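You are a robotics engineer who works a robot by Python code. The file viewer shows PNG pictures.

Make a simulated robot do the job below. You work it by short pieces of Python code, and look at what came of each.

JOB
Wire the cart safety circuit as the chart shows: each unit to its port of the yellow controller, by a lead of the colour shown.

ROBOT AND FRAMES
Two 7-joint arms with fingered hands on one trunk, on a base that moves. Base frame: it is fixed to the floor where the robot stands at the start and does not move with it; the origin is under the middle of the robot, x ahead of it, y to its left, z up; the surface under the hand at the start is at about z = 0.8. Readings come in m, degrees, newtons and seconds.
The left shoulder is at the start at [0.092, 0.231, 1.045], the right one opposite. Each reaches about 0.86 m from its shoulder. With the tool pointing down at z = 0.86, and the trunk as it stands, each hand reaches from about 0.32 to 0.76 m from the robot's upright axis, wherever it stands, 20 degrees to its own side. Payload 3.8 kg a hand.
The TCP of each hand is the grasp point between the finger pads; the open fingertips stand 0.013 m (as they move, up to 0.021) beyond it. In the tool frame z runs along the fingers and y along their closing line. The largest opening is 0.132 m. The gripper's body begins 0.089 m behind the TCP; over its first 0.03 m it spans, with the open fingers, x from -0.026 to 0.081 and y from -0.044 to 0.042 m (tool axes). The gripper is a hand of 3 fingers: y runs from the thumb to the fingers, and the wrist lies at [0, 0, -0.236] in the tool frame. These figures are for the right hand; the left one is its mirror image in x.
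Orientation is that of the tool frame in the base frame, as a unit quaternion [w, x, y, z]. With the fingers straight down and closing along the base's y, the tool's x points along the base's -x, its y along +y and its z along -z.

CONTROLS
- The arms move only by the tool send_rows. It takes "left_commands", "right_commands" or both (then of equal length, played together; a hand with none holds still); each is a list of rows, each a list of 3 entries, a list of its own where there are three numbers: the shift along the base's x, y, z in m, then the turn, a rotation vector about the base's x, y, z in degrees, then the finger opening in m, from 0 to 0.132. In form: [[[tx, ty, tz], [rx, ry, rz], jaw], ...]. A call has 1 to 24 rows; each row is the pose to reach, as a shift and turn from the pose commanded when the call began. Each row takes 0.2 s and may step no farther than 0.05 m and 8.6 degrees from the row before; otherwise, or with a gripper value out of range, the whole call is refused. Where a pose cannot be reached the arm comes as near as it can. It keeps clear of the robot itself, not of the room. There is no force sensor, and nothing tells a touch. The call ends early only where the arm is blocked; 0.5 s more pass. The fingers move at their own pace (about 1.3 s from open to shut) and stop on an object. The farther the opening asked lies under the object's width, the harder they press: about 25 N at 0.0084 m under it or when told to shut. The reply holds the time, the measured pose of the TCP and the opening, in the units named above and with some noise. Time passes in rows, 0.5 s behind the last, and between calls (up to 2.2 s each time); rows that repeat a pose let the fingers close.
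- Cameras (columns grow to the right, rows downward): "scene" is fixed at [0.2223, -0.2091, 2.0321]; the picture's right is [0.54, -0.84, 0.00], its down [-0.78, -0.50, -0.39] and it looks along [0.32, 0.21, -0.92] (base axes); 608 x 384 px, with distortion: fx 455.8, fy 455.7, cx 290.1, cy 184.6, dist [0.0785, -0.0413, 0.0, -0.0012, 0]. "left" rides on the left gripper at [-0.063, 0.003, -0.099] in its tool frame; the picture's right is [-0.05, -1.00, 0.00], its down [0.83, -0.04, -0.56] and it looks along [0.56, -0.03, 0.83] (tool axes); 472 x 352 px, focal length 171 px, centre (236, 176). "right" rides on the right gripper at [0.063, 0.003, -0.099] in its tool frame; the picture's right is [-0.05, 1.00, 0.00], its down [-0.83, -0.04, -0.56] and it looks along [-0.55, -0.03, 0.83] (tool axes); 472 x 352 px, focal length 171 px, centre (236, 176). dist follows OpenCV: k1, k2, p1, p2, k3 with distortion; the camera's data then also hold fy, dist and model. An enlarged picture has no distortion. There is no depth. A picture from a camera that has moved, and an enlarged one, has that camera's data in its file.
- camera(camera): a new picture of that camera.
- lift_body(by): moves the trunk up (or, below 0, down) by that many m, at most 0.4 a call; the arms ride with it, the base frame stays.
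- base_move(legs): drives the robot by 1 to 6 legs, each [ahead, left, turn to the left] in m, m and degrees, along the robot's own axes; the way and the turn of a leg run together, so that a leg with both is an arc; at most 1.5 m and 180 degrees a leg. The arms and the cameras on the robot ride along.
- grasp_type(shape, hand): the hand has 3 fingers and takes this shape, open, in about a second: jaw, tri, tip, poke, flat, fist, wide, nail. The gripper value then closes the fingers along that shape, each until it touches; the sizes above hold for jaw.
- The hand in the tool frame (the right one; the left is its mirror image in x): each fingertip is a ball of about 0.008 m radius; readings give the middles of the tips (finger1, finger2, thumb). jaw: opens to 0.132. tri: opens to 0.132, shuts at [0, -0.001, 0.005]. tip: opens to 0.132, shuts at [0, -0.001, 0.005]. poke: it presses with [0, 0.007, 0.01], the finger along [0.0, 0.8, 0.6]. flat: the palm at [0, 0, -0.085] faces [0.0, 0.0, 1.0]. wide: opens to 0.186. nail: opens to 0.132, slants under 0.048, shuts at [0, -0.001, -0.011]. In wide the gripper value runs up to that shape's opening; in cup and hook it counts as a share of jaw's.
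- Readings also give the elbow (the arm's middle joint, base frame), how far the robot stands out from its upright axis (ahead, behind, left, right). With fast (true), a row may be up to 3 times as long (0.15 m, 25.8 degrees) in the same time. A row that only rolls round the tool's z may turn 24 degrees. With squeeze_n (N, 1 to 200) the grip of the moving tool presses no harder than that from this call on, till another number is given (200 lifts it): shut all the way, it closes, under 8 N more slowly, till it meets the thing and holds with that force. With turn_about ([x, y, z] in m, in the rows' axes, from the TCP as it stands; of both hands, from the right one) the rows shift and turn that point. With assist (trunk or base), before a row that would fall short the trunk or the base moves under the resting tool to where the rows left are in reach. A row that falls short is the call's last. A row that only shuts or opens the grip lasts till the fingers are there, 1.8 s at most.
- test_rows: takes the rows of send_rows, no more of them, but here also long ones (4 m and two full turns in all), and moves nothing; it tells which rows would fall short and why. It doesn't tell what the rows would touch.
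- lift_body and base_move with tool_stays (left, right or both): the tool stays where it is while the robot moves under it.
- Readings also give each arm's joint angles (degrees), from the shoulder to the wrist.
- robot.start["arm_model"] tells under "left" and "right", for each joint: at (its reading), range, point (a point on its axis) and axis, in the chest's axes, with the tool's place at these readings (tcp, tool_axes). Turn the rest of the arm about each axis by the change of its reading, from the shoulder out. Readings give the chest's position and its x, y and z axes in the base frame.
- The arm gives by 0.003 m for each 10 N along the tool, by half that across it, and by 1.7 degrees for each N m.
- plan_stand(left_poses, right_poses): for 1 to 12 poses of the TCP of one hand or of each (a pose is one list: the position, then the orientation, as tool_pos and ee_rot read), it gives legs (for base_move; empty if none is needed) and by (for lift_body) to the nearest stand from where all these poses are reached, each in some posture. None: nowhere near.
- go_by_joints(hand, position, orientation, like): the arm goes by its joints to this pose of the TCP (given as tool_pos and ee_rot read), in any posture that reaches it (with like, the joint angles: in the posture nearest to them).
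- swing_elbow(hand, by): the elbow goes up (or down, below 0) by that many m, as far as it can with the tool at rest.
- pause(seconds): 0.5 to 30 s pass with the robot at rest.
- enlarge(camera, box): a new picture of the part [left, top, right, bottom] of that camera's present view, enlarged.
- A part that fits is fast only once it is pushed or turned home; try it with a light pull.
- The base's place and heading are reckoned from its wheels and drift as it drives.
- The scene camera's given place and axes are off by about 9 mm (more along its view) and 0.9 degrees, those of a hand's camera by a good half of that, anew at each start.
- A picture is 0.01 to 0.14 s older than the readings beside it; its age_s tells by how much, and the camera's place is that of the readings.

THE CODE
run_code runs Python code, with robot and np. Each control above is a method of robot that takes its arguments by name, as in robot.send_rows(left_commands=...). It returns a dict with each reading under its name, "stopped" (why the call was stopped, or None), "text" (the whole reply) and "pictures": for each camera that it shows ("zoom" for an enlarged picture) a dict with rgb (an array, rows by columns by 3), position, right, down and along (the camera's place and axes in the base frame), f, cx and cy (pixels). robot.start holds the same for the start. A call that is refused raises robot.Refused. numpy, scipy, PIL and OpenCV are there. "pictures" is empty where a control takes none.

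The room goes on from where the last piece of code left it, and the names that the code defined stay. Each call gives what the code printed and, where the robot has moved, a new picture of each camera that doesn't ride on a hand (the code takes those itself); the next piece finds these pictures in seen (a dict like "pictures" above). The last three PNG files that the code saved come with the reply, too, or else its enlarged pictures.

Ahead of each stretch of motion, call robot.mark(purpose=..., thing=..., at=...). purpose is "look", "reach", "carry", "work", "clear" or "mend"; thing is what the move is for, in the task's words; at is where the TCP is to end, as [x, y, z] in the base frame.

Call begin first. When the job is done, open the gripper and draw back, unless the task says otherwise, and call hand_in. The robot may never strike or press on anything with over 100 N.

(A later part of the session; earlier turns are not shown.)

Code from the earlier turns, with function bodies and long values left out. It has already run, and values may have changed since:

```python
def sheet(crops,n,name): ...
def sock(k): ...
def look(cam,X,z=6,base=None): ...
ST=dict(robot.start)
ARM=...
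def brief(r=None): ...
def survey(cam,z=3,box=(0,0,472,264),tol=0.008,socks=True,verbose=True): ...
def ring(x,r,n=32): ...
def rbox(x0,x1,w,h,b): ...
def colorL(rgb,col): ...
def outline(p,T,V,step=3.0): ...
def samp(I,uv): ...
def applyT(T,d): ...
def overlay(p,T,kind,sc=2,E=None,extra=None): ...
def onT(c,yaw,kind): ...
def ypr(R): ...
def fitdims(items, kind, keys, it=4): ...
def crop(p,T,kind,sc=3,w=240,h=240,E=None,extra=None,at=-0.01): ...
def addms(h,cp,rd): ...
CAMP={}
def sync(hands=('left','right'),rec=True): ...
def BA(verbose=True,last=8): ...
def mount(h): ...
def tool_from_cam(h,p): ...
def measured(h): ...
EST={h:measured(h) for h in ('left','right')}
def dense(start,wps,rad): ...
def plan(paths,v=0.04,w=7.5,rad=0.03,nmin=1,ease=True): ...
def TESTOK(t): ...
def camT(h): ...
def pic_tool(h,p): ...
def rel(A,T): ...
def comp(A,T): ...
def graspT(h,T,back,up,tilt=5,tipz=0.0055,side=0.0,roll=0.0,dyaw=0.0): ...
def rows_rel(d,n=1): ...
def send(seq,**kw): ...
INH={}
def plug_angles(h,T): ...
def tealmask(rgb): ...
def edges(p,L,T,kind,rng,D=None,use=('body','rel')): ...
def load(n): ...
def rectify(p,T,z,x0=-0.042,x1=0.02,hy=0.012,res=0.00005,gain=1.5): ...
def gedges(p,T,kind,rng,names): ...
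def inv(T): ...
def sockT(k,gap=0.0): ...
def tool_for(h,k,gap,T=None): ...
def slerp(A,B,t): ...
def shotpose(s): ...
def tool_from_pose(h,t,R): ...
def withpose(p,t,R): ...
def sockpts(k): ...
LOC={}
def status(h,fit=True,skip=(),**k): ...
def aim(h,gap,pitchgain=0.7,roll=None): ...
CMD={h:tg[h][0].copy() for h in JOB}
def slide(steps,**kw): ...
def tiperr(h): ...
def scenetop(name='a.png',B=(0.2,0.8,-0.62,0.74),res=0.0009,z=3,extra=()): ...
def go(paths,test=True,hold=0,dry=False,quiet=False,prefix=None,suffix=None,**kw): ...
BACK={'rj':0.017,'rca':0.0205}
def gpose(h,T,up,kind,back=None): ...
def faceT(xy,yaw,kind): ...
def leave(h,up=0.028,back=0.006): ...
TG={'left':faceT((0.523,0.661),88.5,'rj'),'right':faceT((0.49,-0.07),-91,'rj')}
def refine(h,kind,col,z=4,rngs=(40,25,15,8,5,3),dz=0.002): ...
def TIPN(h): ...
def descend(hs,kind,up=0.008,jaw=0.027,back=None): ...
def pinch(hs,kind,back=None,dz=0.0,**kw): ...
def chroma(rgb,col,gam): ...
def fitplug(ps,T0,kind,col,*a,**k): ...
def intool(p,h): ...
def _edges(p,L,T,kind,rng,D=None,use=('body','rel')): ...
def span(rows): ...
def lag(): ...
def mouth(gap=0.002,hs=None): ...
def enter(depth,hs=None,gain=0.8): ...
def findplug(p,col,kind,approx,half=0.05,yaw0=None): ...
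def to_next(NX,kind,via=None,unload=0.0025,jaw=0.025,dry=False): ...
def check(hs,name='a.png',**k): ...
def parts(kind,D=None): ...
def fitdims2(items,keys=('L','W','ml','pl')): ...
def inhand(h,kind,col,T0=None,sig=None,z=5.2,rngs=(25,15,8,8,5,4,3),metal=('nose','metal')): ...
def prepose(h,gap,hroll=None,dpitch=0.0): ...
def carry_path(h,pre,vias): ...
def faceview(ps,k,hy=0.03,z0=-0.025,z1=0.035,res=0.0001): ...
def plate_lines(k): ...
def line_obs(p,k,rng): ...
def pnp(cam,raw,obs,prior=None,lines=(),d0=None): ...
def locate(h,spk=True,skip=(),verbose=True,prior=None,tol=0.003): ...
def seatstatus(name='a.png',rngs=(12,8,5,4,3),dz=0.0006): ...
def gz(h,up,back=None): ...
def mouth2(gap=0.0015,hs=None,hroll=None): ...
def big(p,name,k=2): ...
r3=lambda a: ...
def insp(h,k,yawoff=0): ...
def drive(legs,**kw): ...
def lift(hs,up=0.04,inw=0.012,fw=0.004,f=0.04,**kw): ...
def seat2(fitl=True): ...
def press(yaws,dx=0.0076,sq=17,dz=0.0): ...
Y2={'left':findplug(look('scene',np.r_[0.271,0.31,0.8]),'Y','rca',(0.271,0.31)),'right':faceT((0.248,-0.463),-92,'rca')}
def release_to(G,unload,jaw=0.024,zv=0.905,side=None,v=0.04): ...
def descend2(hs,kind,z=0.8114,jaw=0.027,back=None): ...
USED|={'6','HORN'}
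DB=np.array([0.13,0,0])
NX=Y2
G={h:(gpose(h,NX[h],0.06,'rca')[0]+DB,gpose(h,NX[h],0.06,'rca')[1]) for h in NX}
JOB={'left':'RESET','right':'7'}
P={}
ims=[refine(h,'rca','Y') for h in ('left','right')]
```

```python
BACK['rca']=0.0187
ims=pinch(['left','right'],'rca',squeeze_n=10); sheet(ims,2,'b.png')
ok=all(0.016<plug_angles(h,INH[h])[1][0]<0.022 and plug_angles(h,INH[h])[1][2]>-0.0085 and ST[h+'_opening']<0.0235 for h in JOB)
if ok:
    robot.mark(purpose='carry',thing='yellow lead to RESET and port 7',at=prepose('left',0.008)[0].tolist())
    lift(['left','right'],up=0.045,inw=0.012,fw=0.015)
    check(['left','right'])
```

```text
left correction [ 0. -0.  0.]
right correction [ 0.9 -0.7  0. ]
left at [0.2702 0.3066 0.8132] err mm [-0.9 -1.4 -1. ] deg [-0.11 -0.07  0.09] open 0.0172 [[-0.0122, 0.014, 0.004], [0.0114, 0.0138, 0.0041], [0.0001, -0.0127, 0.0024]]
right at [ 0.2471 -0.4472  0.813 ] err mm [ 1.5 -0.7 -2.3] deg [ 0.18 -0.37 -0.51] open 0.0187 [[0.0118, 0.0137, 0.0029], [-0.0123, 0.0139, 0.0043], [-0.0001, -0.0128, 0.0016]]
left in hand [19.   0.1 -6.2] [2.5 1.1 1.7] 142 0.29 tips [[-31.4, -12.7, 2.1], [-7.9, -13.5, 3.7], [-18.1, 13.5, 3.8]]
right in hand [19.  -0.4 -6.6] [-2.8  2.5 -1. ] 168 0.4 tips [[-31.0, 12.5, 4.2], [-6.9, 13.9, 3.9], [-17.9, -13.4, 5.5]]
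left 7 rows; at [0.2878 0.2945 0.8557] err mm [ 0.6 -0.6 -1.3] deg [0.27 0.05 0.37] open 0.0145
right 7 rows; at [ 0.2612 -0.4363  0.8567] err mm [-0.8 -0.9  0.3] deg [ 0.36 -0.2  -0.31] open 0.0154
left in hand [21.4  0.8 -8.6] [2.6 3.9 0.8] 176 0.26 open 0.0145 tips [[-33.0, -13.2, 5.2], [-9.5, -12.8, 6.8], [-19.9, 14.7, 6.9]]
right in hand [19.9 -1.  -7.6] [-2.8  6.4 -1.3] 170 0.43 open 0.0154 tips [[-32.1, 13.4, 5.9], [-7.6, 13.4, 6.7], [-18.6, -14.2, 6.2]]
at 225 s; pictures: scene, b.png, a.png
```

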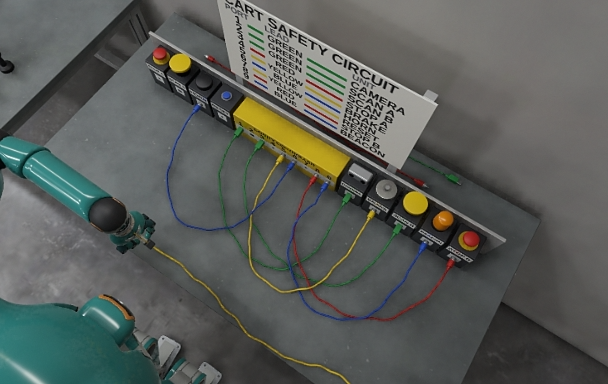

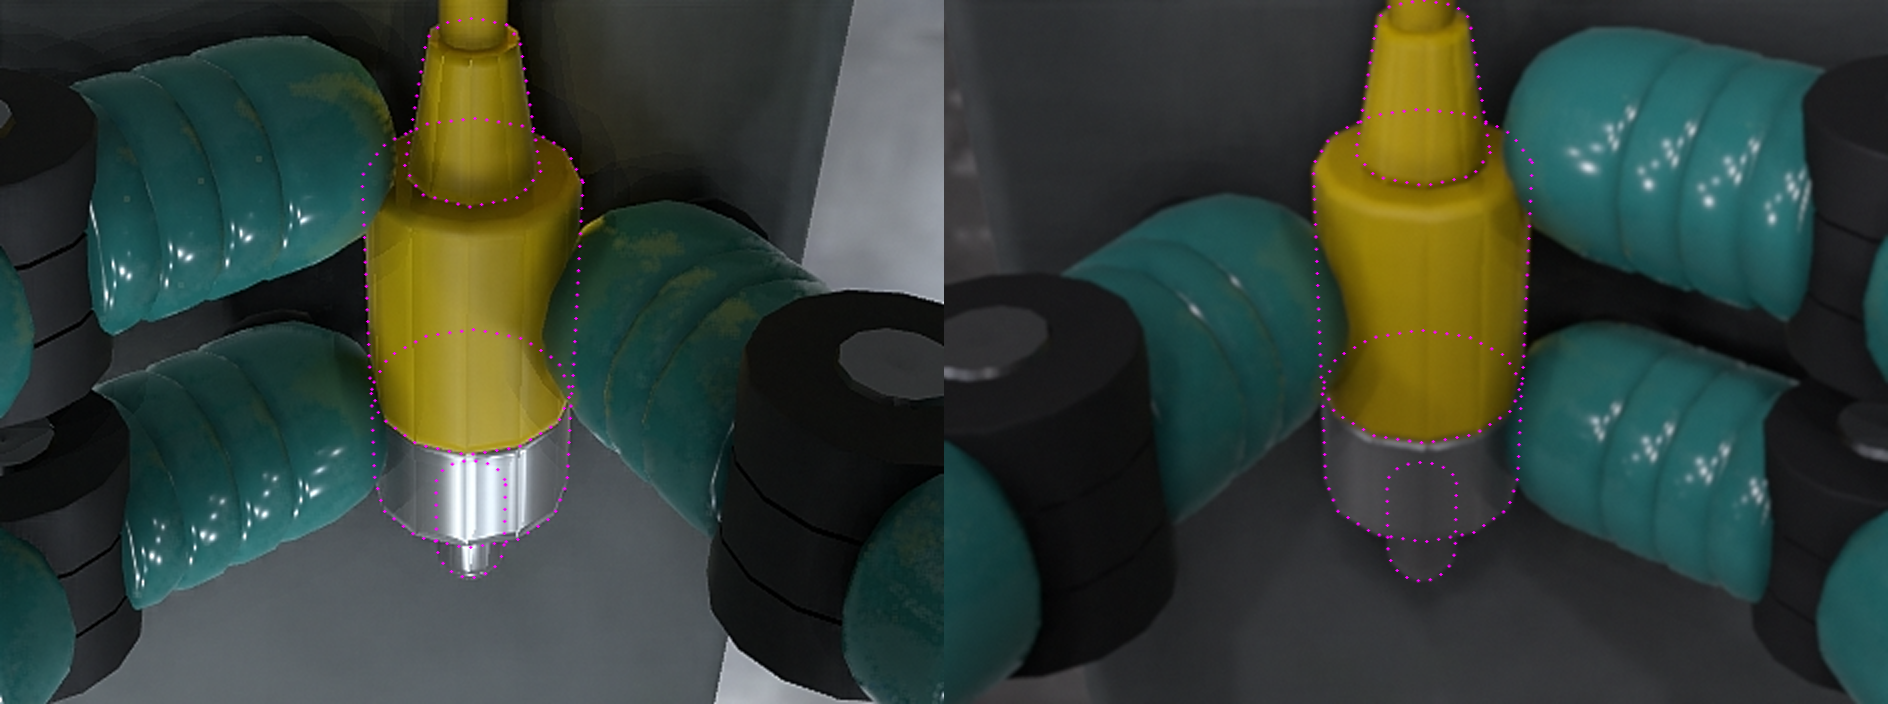

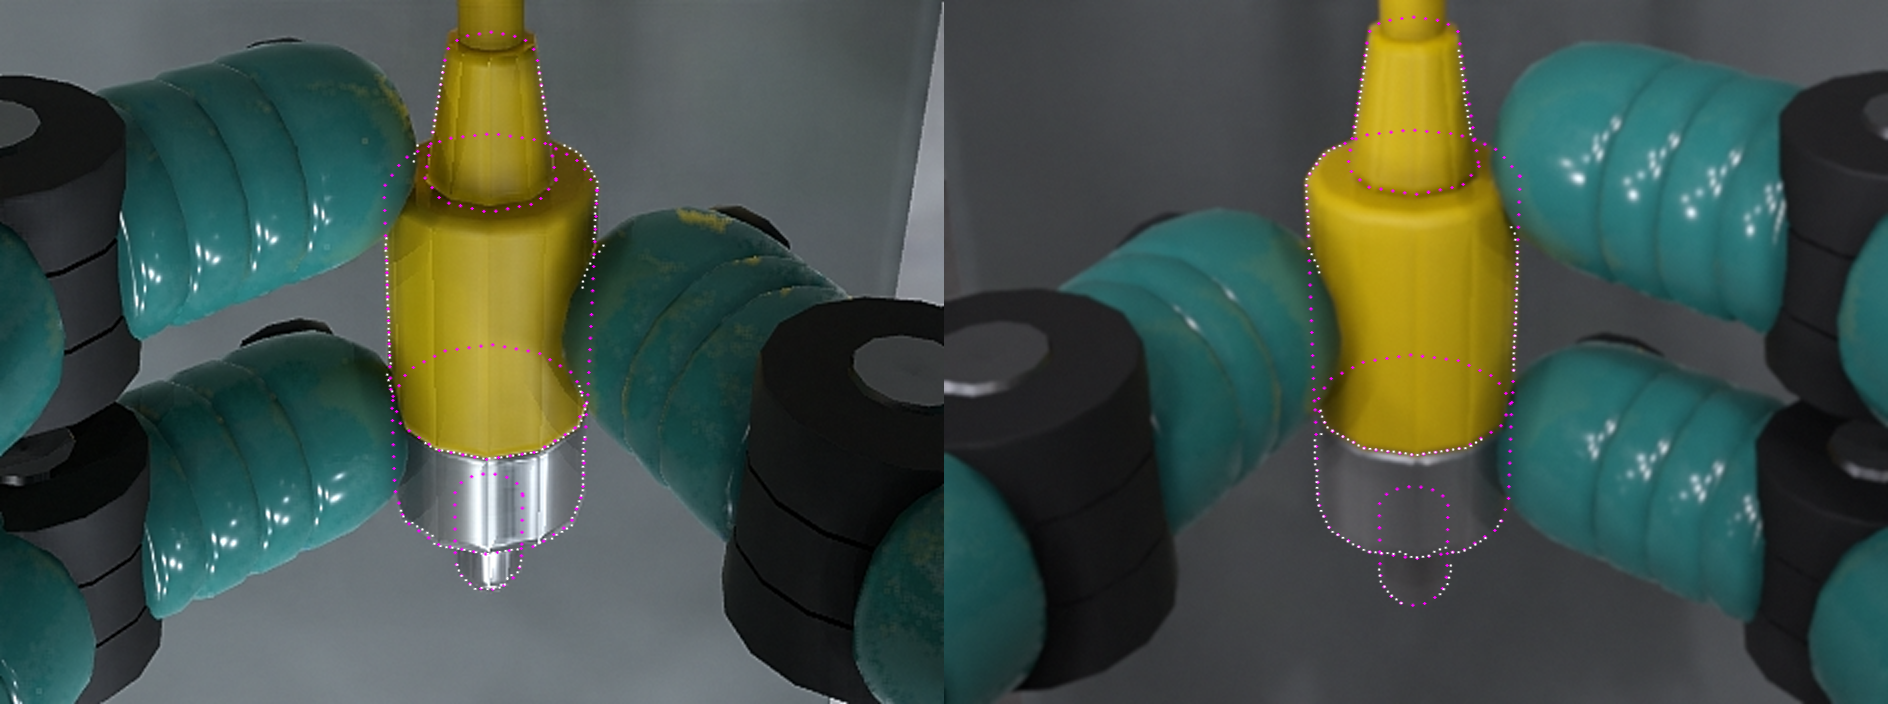

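```python
pre={h:prepose(h,0.008) for h in JOB}; INH0={h:INH[h] for h in JOB}
P1={'left':[(np.array([0.32,0.295,0.945]),slerp(EST['left'][1],pre['left'][1],0.05),0)],'right':[(np.array([0.295,-0.415,0.945]),slerp(EST['right'][1],pre['right'][1],0.05),0)]}
go(P1,v=0.028)
drive([[0.13,0,0]])
for h in JOB: EST[h]=measured(h)
P={'left':carry_path('left',pre['left'],[(0.49,0.31,0.95,0.15),(0.54,0.32,0.935,0.5),(0.585,0.325,0.90,0.82)]),
   'right':carry_path('right',pre['right'],[(0.47,-0.33,0.96,0.12),(0.525,-0.13,0.945,0.48),(0.565,0.0,0.91,0.82)])}
rows=go(P,v=0.031,rad=0.03,dry=True); span(rows)
go(P,v=0.031,rad=0.03)
sheet([status(h,rngs=(15,8,5,4,3)) for h in JOB],2,'a.png'); lag(); brief()
```

```text
left 6 rows; at [0.3178 0.2957 0.9431] err mm [-2.2  0.7 -1.9] deg [ 0.08 -0.12  0.39] open 0.0145
right 6 rows; at [ 0.2936 -0.4148  0.9468] err mm [-1.4  0.2  1.8] deg [ 0.03 -0.29 -0.47] open 0.0153
left [0.4469 0.2975 0.9443] open 0.0148 q [ 91  59 -63 128  90 -96  78] elbow [0.4  0.59 1.16]
right [ 0.4222 -0.412   0.9456] open 0.0152 q [ 50 121 -57 103 112 -64  -6] elbow [ 0.14 -0.37  1.29]
base [0.0822, 0.1596, 0.4] chest [0.0915, 0.1619, 1.1513] [0.9628, 0.0085, -0.2701] trunk [-0.447, 0.034] t 229.6 stopped None
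20 rows; test: every row is in reach
left fingertips at the last pose, as now bent (base frame): [[0.646, 0.312, 0.855], [0.67, 0.31, 0.856], [0.66, 0.338, 0.856]]
right fingertips at the last pose, as now bent (base frame): [[0.638, 0.046, 0.855], [0.662, 0.047, 0.855], [0.651, 0.019, 0.856]]
span [0.7  0.69 0.67 0.64 0.61 0.59 0.56 0.53 0.5  0.48 0.45 0.42 0.39 0.37 0.34 0.32 0.3  0.29 0.29 0.29]
left 20 rows; at [0.6581 0.3219 0.8605] err mm [-1.8  0.2  0.1] deg [ 0.25 -0.12  0.27] open 0.0136
right 20 rows; at [0.6491 0.0308 0.8595] err mm [ 0.2  1.4 -0.1] deg [ 0.13 -0.1   0.17] open 0.0145
left located by 4 RESET SCANA ......... med 0.5 lines 28 0.27 d mm [ 1.78 -0.41 -0.44] sd [0.15 0.13 0.11]
   in hand [19.7  0.5 -7.8] [2.5 1.7 1.7] 159 0.26
   face [-19.7   -0.55   1.  ] TIP [-10.55  -0.55   0.78] angles [ 0.  -1.4 -1. ]
right located by 2 7 ... med 1.5 lines 21 0.30 d mm [ 1.65 -0.64  0.27] sd [0.18 0.2  0.15]
   in hand [20.1 -0.4 -9. ] [-1.1  3.1 -0.9] 149 0.62
   face [-15.58   1.5   -0.98] TIP [-6.44  1.8  -1.17] angles [ 1.9 -1.2  2.3]
left located - commanded [-0.88 -0.5   0.06]
right located - commanded [1.52 0.73 0.4 ]
left [0.6587 0.3247 0.8601] open 0.0136 q [ 87  47 -67  76  84 -84 -48] elbow [0.43 0.53 1.12]
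right [0.6503 0.0337 0.8593] open 0.0145 q [ 83  42 -58  77  77 -90 -41] elbow [ 0.43 -0.19  1.09]
base [0.0824, 0.1596, 0.4] chest [0.0919, 0.1617, 1.153] [0.9626, 0.0085, -0.2709] trunk [-0.447, 0.034] t 235.4 stopped None
at 235 s; pictures: scene, a.png
```

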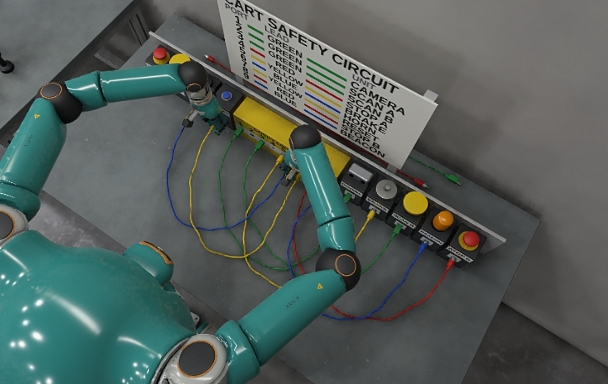

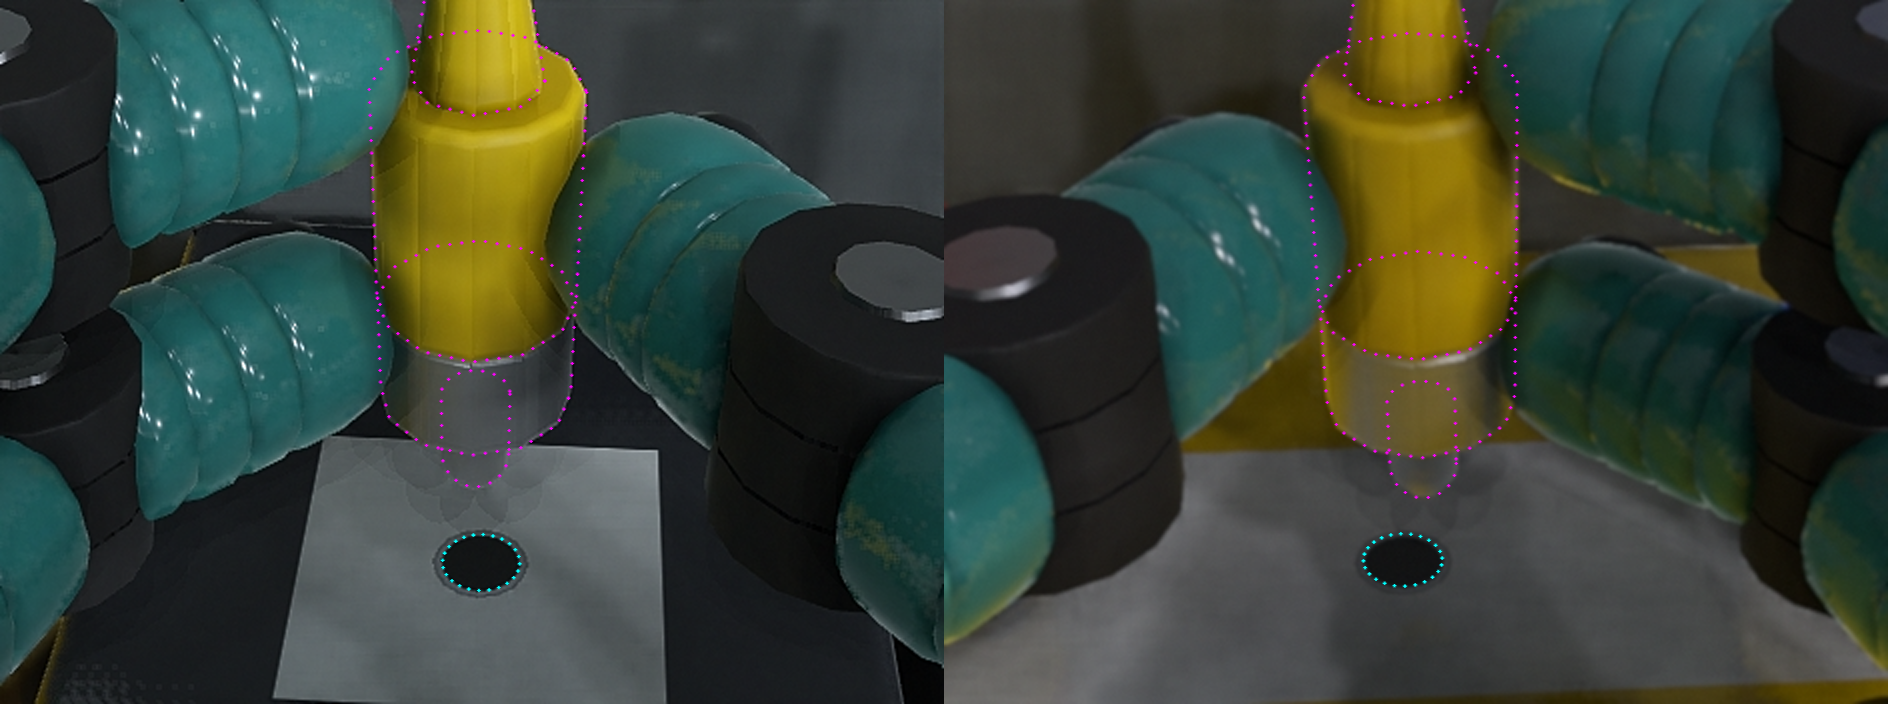

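```python
robot.mark(purpose='work',thing='yellow plugs into RESET and port 7',at=(EST['left'][0]+[0.02,0,0]).tolist())
mouth(0.0018)
sheet([status(h,rngs=(8,5,4,3),sig=[0.003,0.003,0.0005,0.03,0.002,0.05]) for h in JOB],2,'a.png'); lag()
```

```text
left at [0.667  0.3217 0.8586] err mm [-0.7  0.2 -1. ] deg [-0.08 -0.02 -0.53] open 0.0136 [[-0.0118, 0.0137, 0.0043], [0.0116, 0.0142, 0.0049], [0.0006, -0.0134, 0.0028]]
right at [0.654  0.0279 0.8608] err mm [-1.  -0.1 -0.4] deg [ 0.   -0.04 -0.16] open 0.0145 [[0.0124, 0.0131, 0.0035], [-0.0122, 0.0127, 0.0051], [0.0002, -0.0142, 0.0031]]
left located by 4 RESET SCANA ............ med 1.1 lines 23 0.24 d mm [ 1.15 -0.63 -0.01] sd [0.12 0.11 0.11]
   in hand [19.5  0.5 -7.7] [2.4 1.8 1.4] 152 0.28
   face [-11.16   0.15  -1.01] TIP [-2.01  0.05 -1.24] angles [-0.6 -1.4 -1.5]
right located by 2 4 ... med 0.3 lines 19 0.25 d mm [1.49 0.33 0.53] sd [0.21 0.22 0.18]
   in hand [20.1 -0.4 -9. ] [-1.1  3.1 -0.6] 145 0.49
   face [-10.82  -0.53   0.03] TIP [-1.68 -0.24 -0.16] angles [ 1.8 -1.2  2.6]
left located - commanded [-0.96 -0.12 -1.28]
right located - commanded [1.64 0.57 0.25]
at 236 s; pictures: scene, a.png
```

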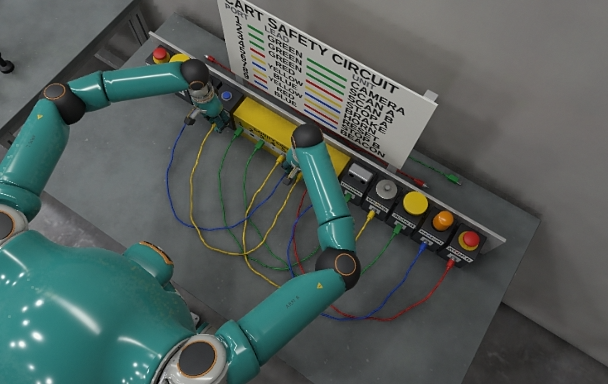

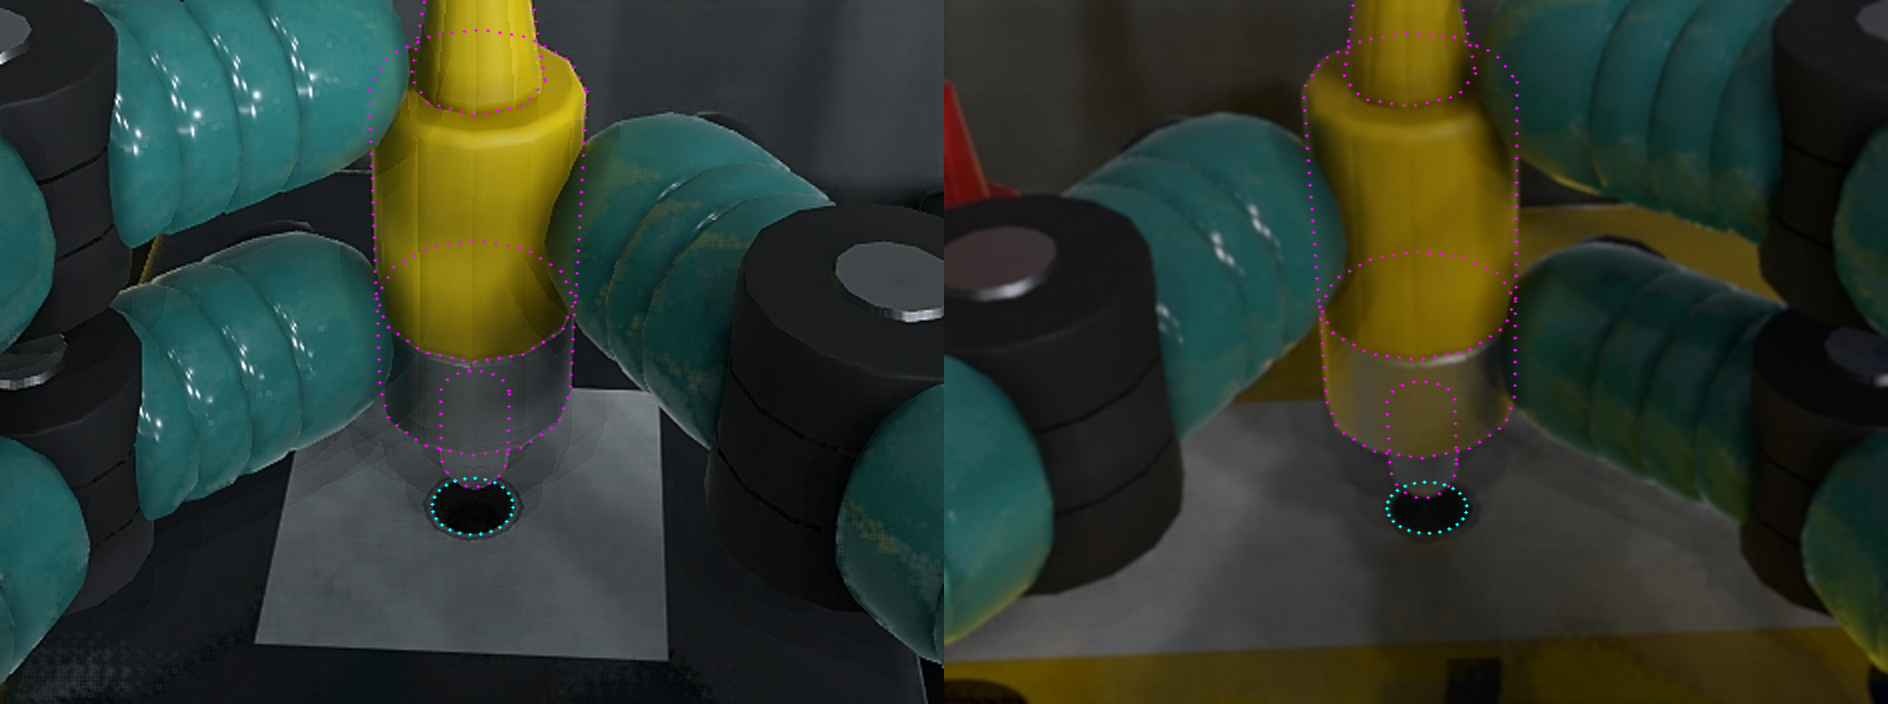

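```python
enter(0.009,gain=0.75)
seat2()
```

```text
left at [0.6756 0.3225 0.8598] err mm [-3.1  1.2  0.6] deg [ 0.06  0.22 -0.07] open 0.013 [[-0.012, 0.013, 0.004], [0.0121, 0.0132, 0.0049], [0.0006, -0.0134, 0.0028]]
right at [0.6621 0.0272 0.8603] err mm [-3.7 -0.4 -0.9] deg [0.05 0.09 0.08] open 0.0143 [[0.0124, 0.0131, 0.0035], [-0.0122, 0.0127, 0.0051], [-0.0001, -0.0133, 0.0026]]
left located by 4 SCANA .......... med 0.8 lines 15 0.61 d mm [ 0.4  -0.18  0.96] sd [0.13 0.14 0.1 ]
   in hand [18.4  0.4 -8. ] [2.3 1.7 1. ] 139 0.27
   face [-4.63  0.12  0.56] TIP [ 4.52 -0.02  0.29] angles [-0.9 -1.7 -1.8]
   DEPTH INDEX -4.16
right located by 2 4 ... med 0.6 lines 9 0.46 d mm [1.34 0.82 0.53] sd [0.19 0.22 0.18]
   in hand [19.2 -0.1 -8.9] [-0.6  3.1 -0.6] 130 0.66
   face [-4.21  0.07 -0.69] TIP [ 4.94  0.45 -0.88] angles [ 2.4 -1.2  2.7]
   DEPTH INDEX -4.8
left located - commanded [-4.24 -0.1  -0.29]
right located - commanded [-1.5   0.61 -0.77]
at 238 s; pictures: scene, a.png
```

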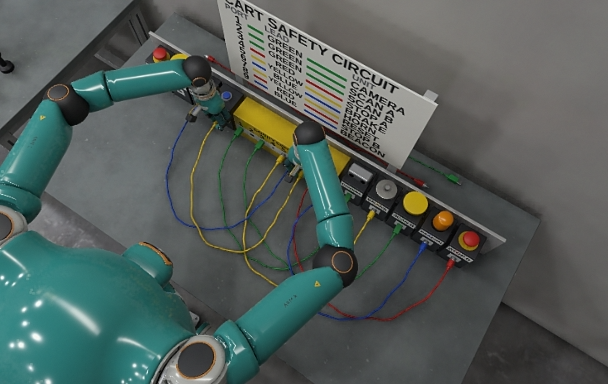

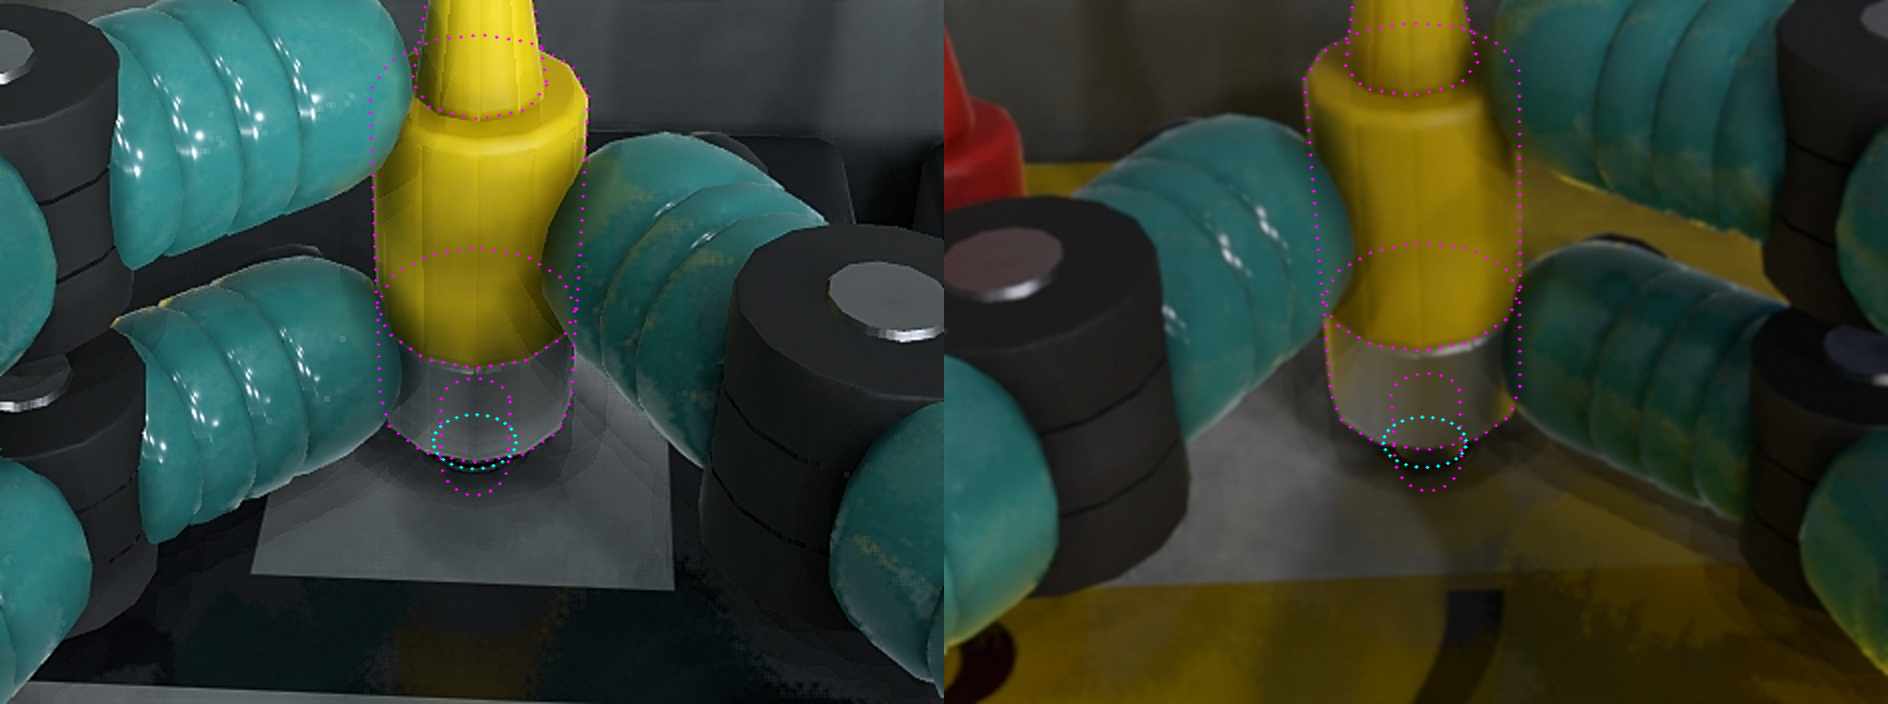

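```python
press({'left':-2.5,'right':0.5},dx=0.0078,sq=17)
seat2()
```

```text
left at [0.6811 0.3225 0.8615] err mm [-2.1  0.5  1.3] deg [-0.2   0.37  0.22] open 0.013 [[-0.0122, 0.0127, 0.0044], [0.0123, 0.0114, 0.0038], [0.0005, -0.0122, 0.0036]]
right at [0.6673 0.0277 0.8603] err mm [-3.1  0.5  0.2] deg [0.   0.39 0.29] open 0.0129 [[0.0124, 0.0131, 0.0035], [-0.0117, 0.0126, 0.0051], [0.0003, -0.0123, 0.0023]]
left located by 4 SCANA ............ med 0.8 lines 5 0.63 d mm [-0.3  -0.88 -1.06] sd [0.13 0.21 0.09]
   in hand [17.6  0.6 -8.3] [3.6 1.7 0.6] 127 0.47
   face [0.08 0.13 0.51] TIP [ 9.22 -0.16  0.17] angles [-1.9 -2.2 -2.4]
   DEPTH INDEX 0.52
right located by 2 4 .... med 1.7 lines 6 0.40 d mm [0.95 0.06 0.25] sd [0.18 0.22 0.14]
   in hand [18.4 -0.4 -9.3] [-1.7  3.1 -0.3] 124 0.42
   face [-0.19  0.17 -0.53] TIP [ 8.95  0.49 -0.8 ] angles [ 2.  -1.7  2.9]
   DEPTH INDEX -0.64
left located - commanded [-6.43 -0.43  0.08]
right located - commanded [-4.31  1.02 -0.14]
at 239 s; pictures: scene, a.png
```

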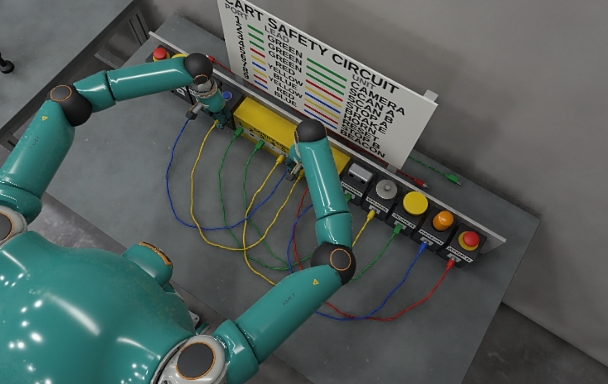

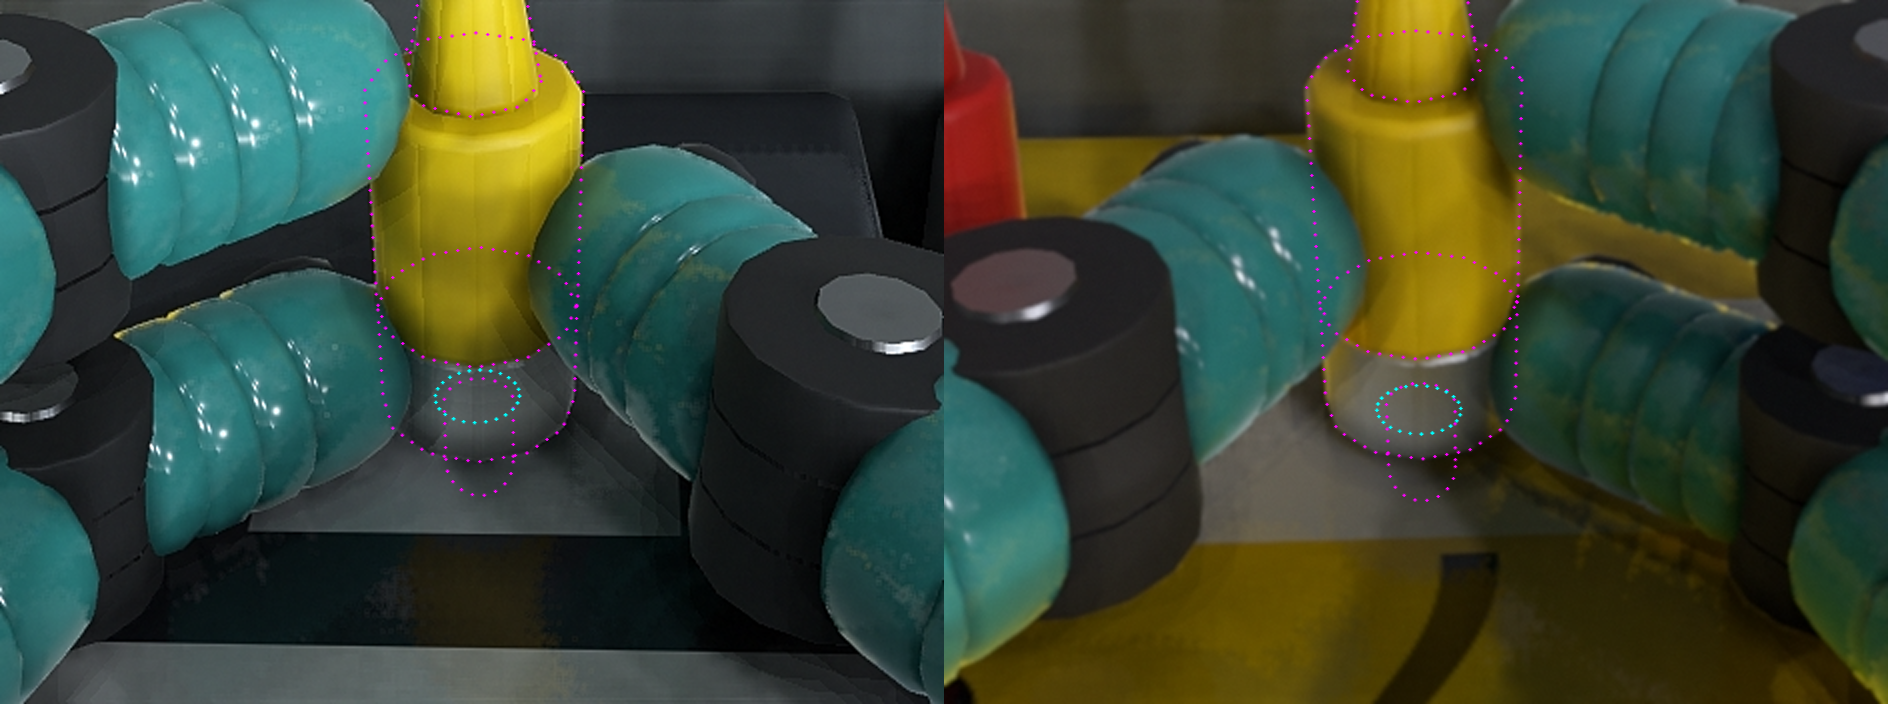

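```python
slide({'left':[(0.0004,0.0004,0,0,r3(-1.3)),(0.0009,0.0008,0,0,r3(-2.5)),(0.0012,0.0008,0,0,r3(-2.5))],'right':[(0.0004,-0.0007,0,0,r3(2)),(0.001,-0.0013,0.0002,0,r3(4)),(0.0017,-0.0013,0.0002,0,r3(4))]})
seat2()
```

```text
left at [0.6815 0.3229 0.861 ] err mm [-0.8  0.4  0.5] deg [ 0.36 -0.26 -0.03] open 0.0122 [[-0.0123, 0.014, 0.0055], [0.0119, 0.0116, 0.0053], [-0.0003, -0.0121, 0.002]]
right at [0.6675 0.0261 0.8625] err mm [-1.8 -0.3  1.6] deg [-0.06 -0.05 -0.48] open 0.0128 [[0.0124, 0.0131, 0.0035], [-0.0117, 0.0126, 0.0051], [-0.0003, -0.0122, 0.0016]]
left located by 4 ........... med 0.7 lines 3 0.43 d mm [ 0.52 -1.55  0.23] sd [0.17 0.23 0.11]
   in hand [16.8  1.1 -8.6] [5.7 1.8 0.2] 122 0.47
   face [-0.05  0.18  0.79] TIP [ 9.09 -0.18  0.46] angles [-2.3 -2.1 -2.3]
   DEPTH INDEX 0.62
right located by 2 4 .... med 0.3 lines 6 0.39 d mm [ 2.31  0.27 -0.59] sd [0.19 0.22 0.17]
   in hand [17.6 -0.3 -9.9] [-2.5  3.1 -0.1] 119 0.62
   face [-0.15 -0.18  0.27] TIP [ 8.97  0.56 -0.  ] angles [ 4.7 -1.7  2.8]
   DEPTH INDEX 0.07
left located - commanded [-6.9  -1.03  0.62]
right located - commanded [-5.06  0.94  0.98]
at 240 s; pictures: scene, a.png
```

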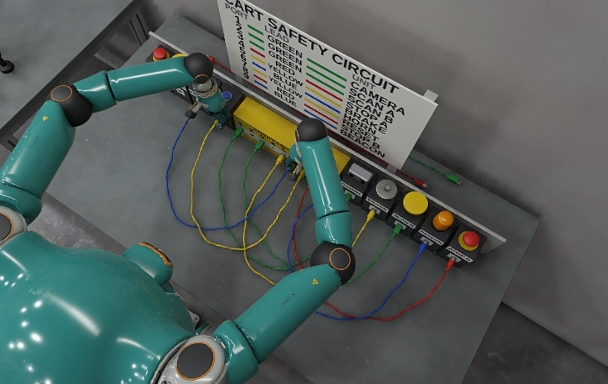

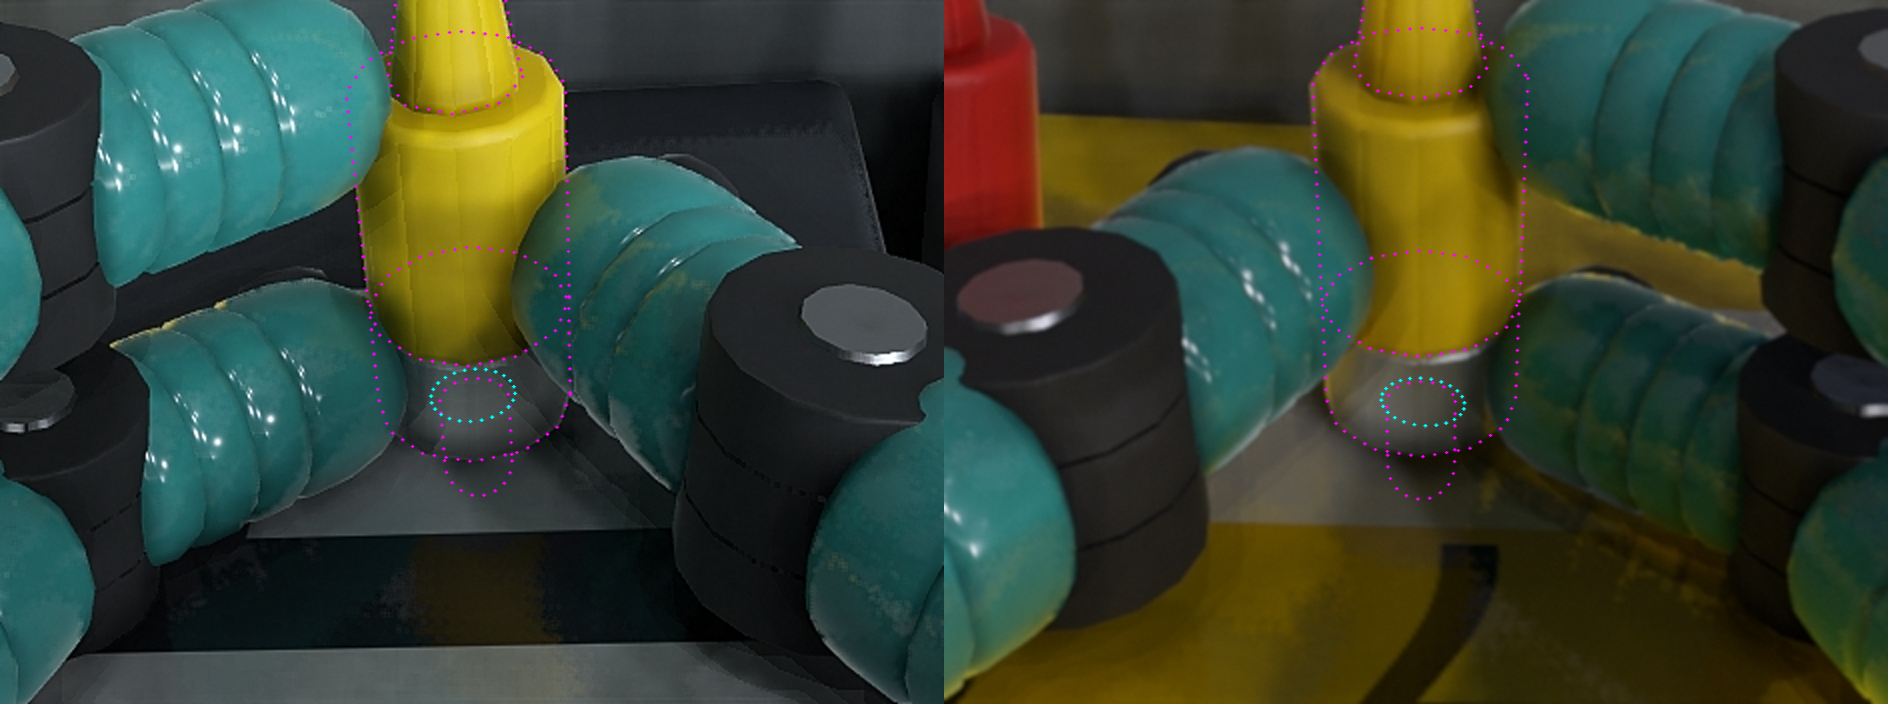

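```python
slide({'left':[(-0.0012,-0.0008,0,0,r3(2.5)),(-0.0045,-0.0012,0,0,r3(2.5)),(-0.0073,-0.0012,0,0,r3(2.5))],'right':[(-0.0008,0.0016,-0.0003,0,r3(-4.5)),(-0.0045,0.0018,-0.0003,0,r3(-4.5)),(-0.0078,0.002,-0.0003,0,r3(-4.5))]})
seat2()
```

```text
left at [0.6801 0.3215 0.8607] err mm [ 5.7  0.4 -0.3] deg [-0.52 -0.3  -0.12] open 0.0121 [[-0.0121, 0.0133, 0.0054], [0.0119, 0.0116, 0.0053], [-0.0003, -0.0121, 0.002]]
right at [0.6665 0.0286 0.8611] err mm [ 5.6 -0.1 -0.7] deg [ 0.06 -0.52  0.37] open 0.0123 [[0.0121, 0.0122, 0.0036], [-0.0117, 0.0126, 0.0051], [-0.0003, -0.0122, 0.0016]]
left located by 4 SCANA ............. med 1.2 lines 5 0.75 d mm [ 1.38 -0.58  0.13] sd [0.13 0.21 0.1 ]
   in hand [17.8  0.9 -8.7] [ 4.7  1.8 -0.1] 118 0.41
   face [0.19 0.2  0.31] TIP [9.34 0.04 0.03] angles [-1.  -1.7 -3.3]
   DEPTH INDEX 0.45
right located by 2 4 ... med 0.5 lines 6 0.44 d mm [ 2.74 -0.11  0.64] sd [0.2  0.22 0.19]
   in hand [ 18.4  -0.4 -10.1] [-1.7  3.1 -0.3] 112 0.67
   face [-0.03  0.18 -0.71] TIP [ 9.12  0.4  -0.88] angles [ 1.4 -1.1  2.8]
   DEPTH INDEX -0.64
left located - commanded [-0.45 -0.12  0.16]
right located - commanded [1.86 0.49 0.48]
at 241 s; pictures: scene, a.png
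```

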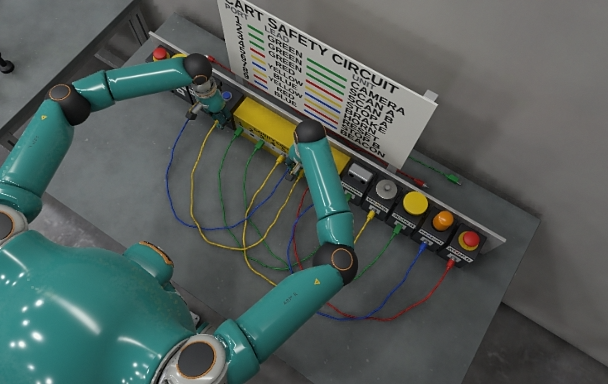

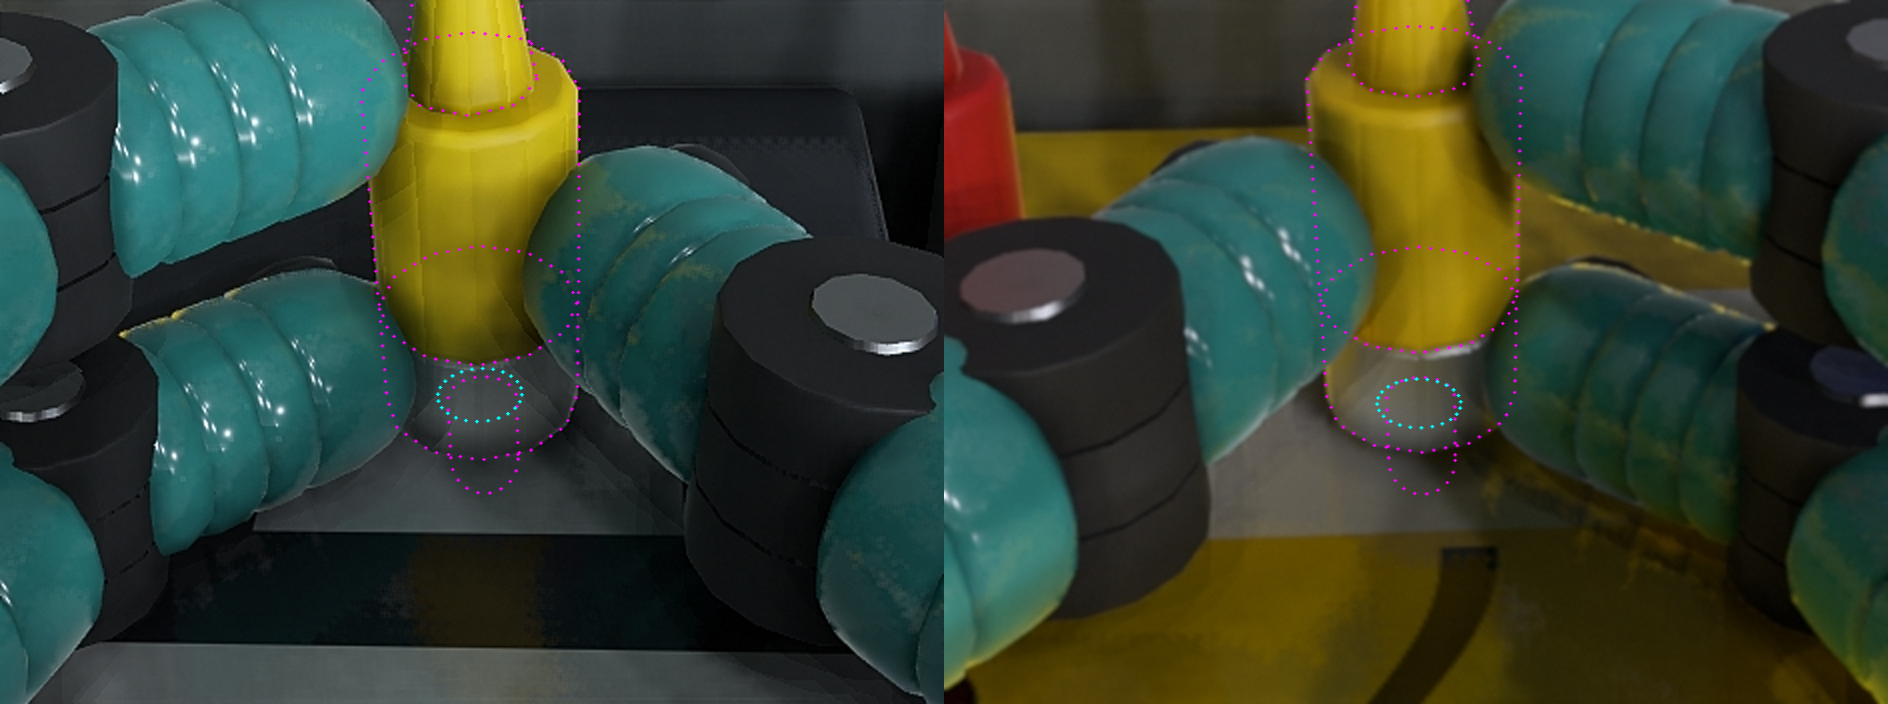

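```python
JOB={'right':'7'}
slide({'right':[(0,0,0,0.0185),(-0.0032,0,-0.001,0.0185),(-0.0032,0,-0.001,0.0),(-0.0032,0,-0.001,0.0),(-0.0005,0,-0.001,0.0),(0.0022,0,-0.001,0.0),(0.0042,0,-0.001,0.0)]},squeeze_n=17)
seat2()
```

```text
right at [0.6653 0.0297 0.8606] err mm [-6.6  1.9  0.3] deg [0.   0.55 0.15] open 0.0097 [[0.0122, 0.0099, 0.0053], [-0.0126, 0.0112, 0.0037], [0.0006, -0.0117, 0.0037]]
right located by 4 ... med 0.7 lines 6 0.39 d mm [ 1.75 -1.23 -0.66] sd [0.22 0.3  0.17]
   in hand [20.7 -0.7 -9.8] [-2.3  3.1 -0.1] 105 1.13
   face [ 0.83  0.89 -1.54] TIP [ 9.98  1.03 -1.78] angles [ 0.9 -1.5  2.9]
   DEPTH INDEX -0.48
right located - commanded [-3.75  1.34  0.66]
at 244 s; pictures: scene, a.png
```

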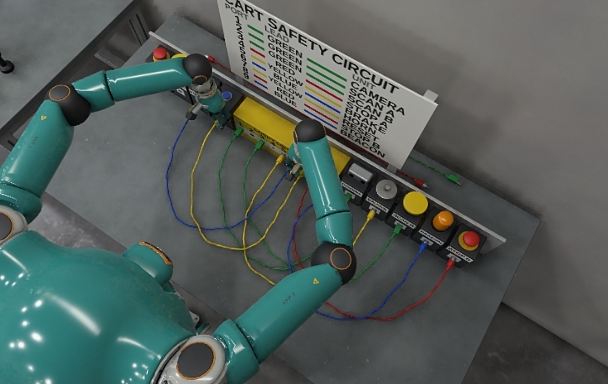

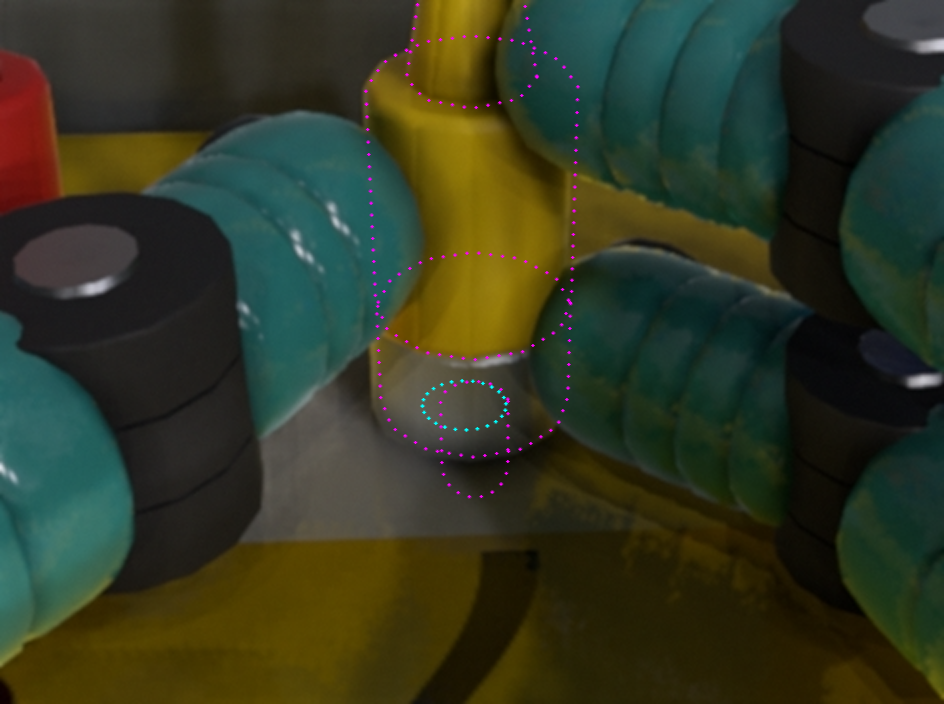

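```python
slide({'right':[(-0.0035,0.0003,0),(-0.0068,0.0005,0)]})
seat2()
slide({'right':[(0.001,0,0.0005,0.0),(0.001,0,0.001,0.02)]})
A=locate('right',skip=('7',)); base=withpose(CAMP['right'],*LOC['right'])
q=withpose(look('right',sock('7')+[-0.02,0,0],2.6,base),*LOC['right'])
ims=[]
for k,c in (('7','Y'),('8','R'),('6','B')):
    T0=sockT(k); T,i=fitplug([q],(T0[0]+[0.0008,0,0],T0[1]),'rca',c,[0.003,0.002,0.0002,0.03,0.03,0.05],rngs=(10,6,4,3),metal=('metal',))
    e=rel(T0,T); print(k,np.round(e[0]*1e3,2),np.round(ypr(e[1]),1),i['n'],round(i['med'],2),'rear',np.round((e[0]-e[1][:,0]*0.0288)*1e3,2))
big(q,'b.png')
```

```text
right at [0.6636 0.0294 0.8622] err mm [ 4.  -0.3  1.7] deg [-0.1  -0.21 -0.13] open 0.009 [[0.0121, 0.0083, 0.0052], [-0.0126, 0.011, 0.0055], [0.0006, -0.0117, 0.0037]]
right located by 2 4 ... med 0.5 lines 6 0.34 d mm [ 2.16 -0.17 -0.5 ] sd [0.18 0.22 0.14]
   in hand [21.5 -1.3 -9.7] [-3.9  3.2 -0.2] 98 0.42
   face [ 0.49  0.41 -0.43] TIP [ 9.64  0.27 -0.63] angles [-0.9 -1.3  2.6]
   DEPTH INDEX 0.13
right located - commanded [1.88 1.02 1.64]
right at [0.6639 0.0289 0.8617] err mm [-2.3 -0.2 -0.8] deg [-0.02  0.06 -0.06] open 0.0201 [[0.0119, 0.0171, 0.0049], [-0.0127, 0.0169, 0.0057], [0.0001, -0.0181, 0.0037]]
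right located by 2 4 ... med 0.3 lines 9 0.21 d mm [ 2.07 -0.1   0.24] sd [0.17 0.22 0.13]
7 [ 0.47  0.52 -0.01] [-0.2  2.  -0.1] 65 0.6 rear [-28.31   0.64  -1.03]
8 [ 0.35  0.16 -0.05] [-1.5  1.  -0.2] 45 0.47 rear [-28.44   0.92  -0.54]
6 [2.42 0.37 0.01] [-0.1  0.4  0. ] 16 0.48 rear [-26.38   0.4   -0.18]
at 246 s; pictures: scene, a.png, b.png
```

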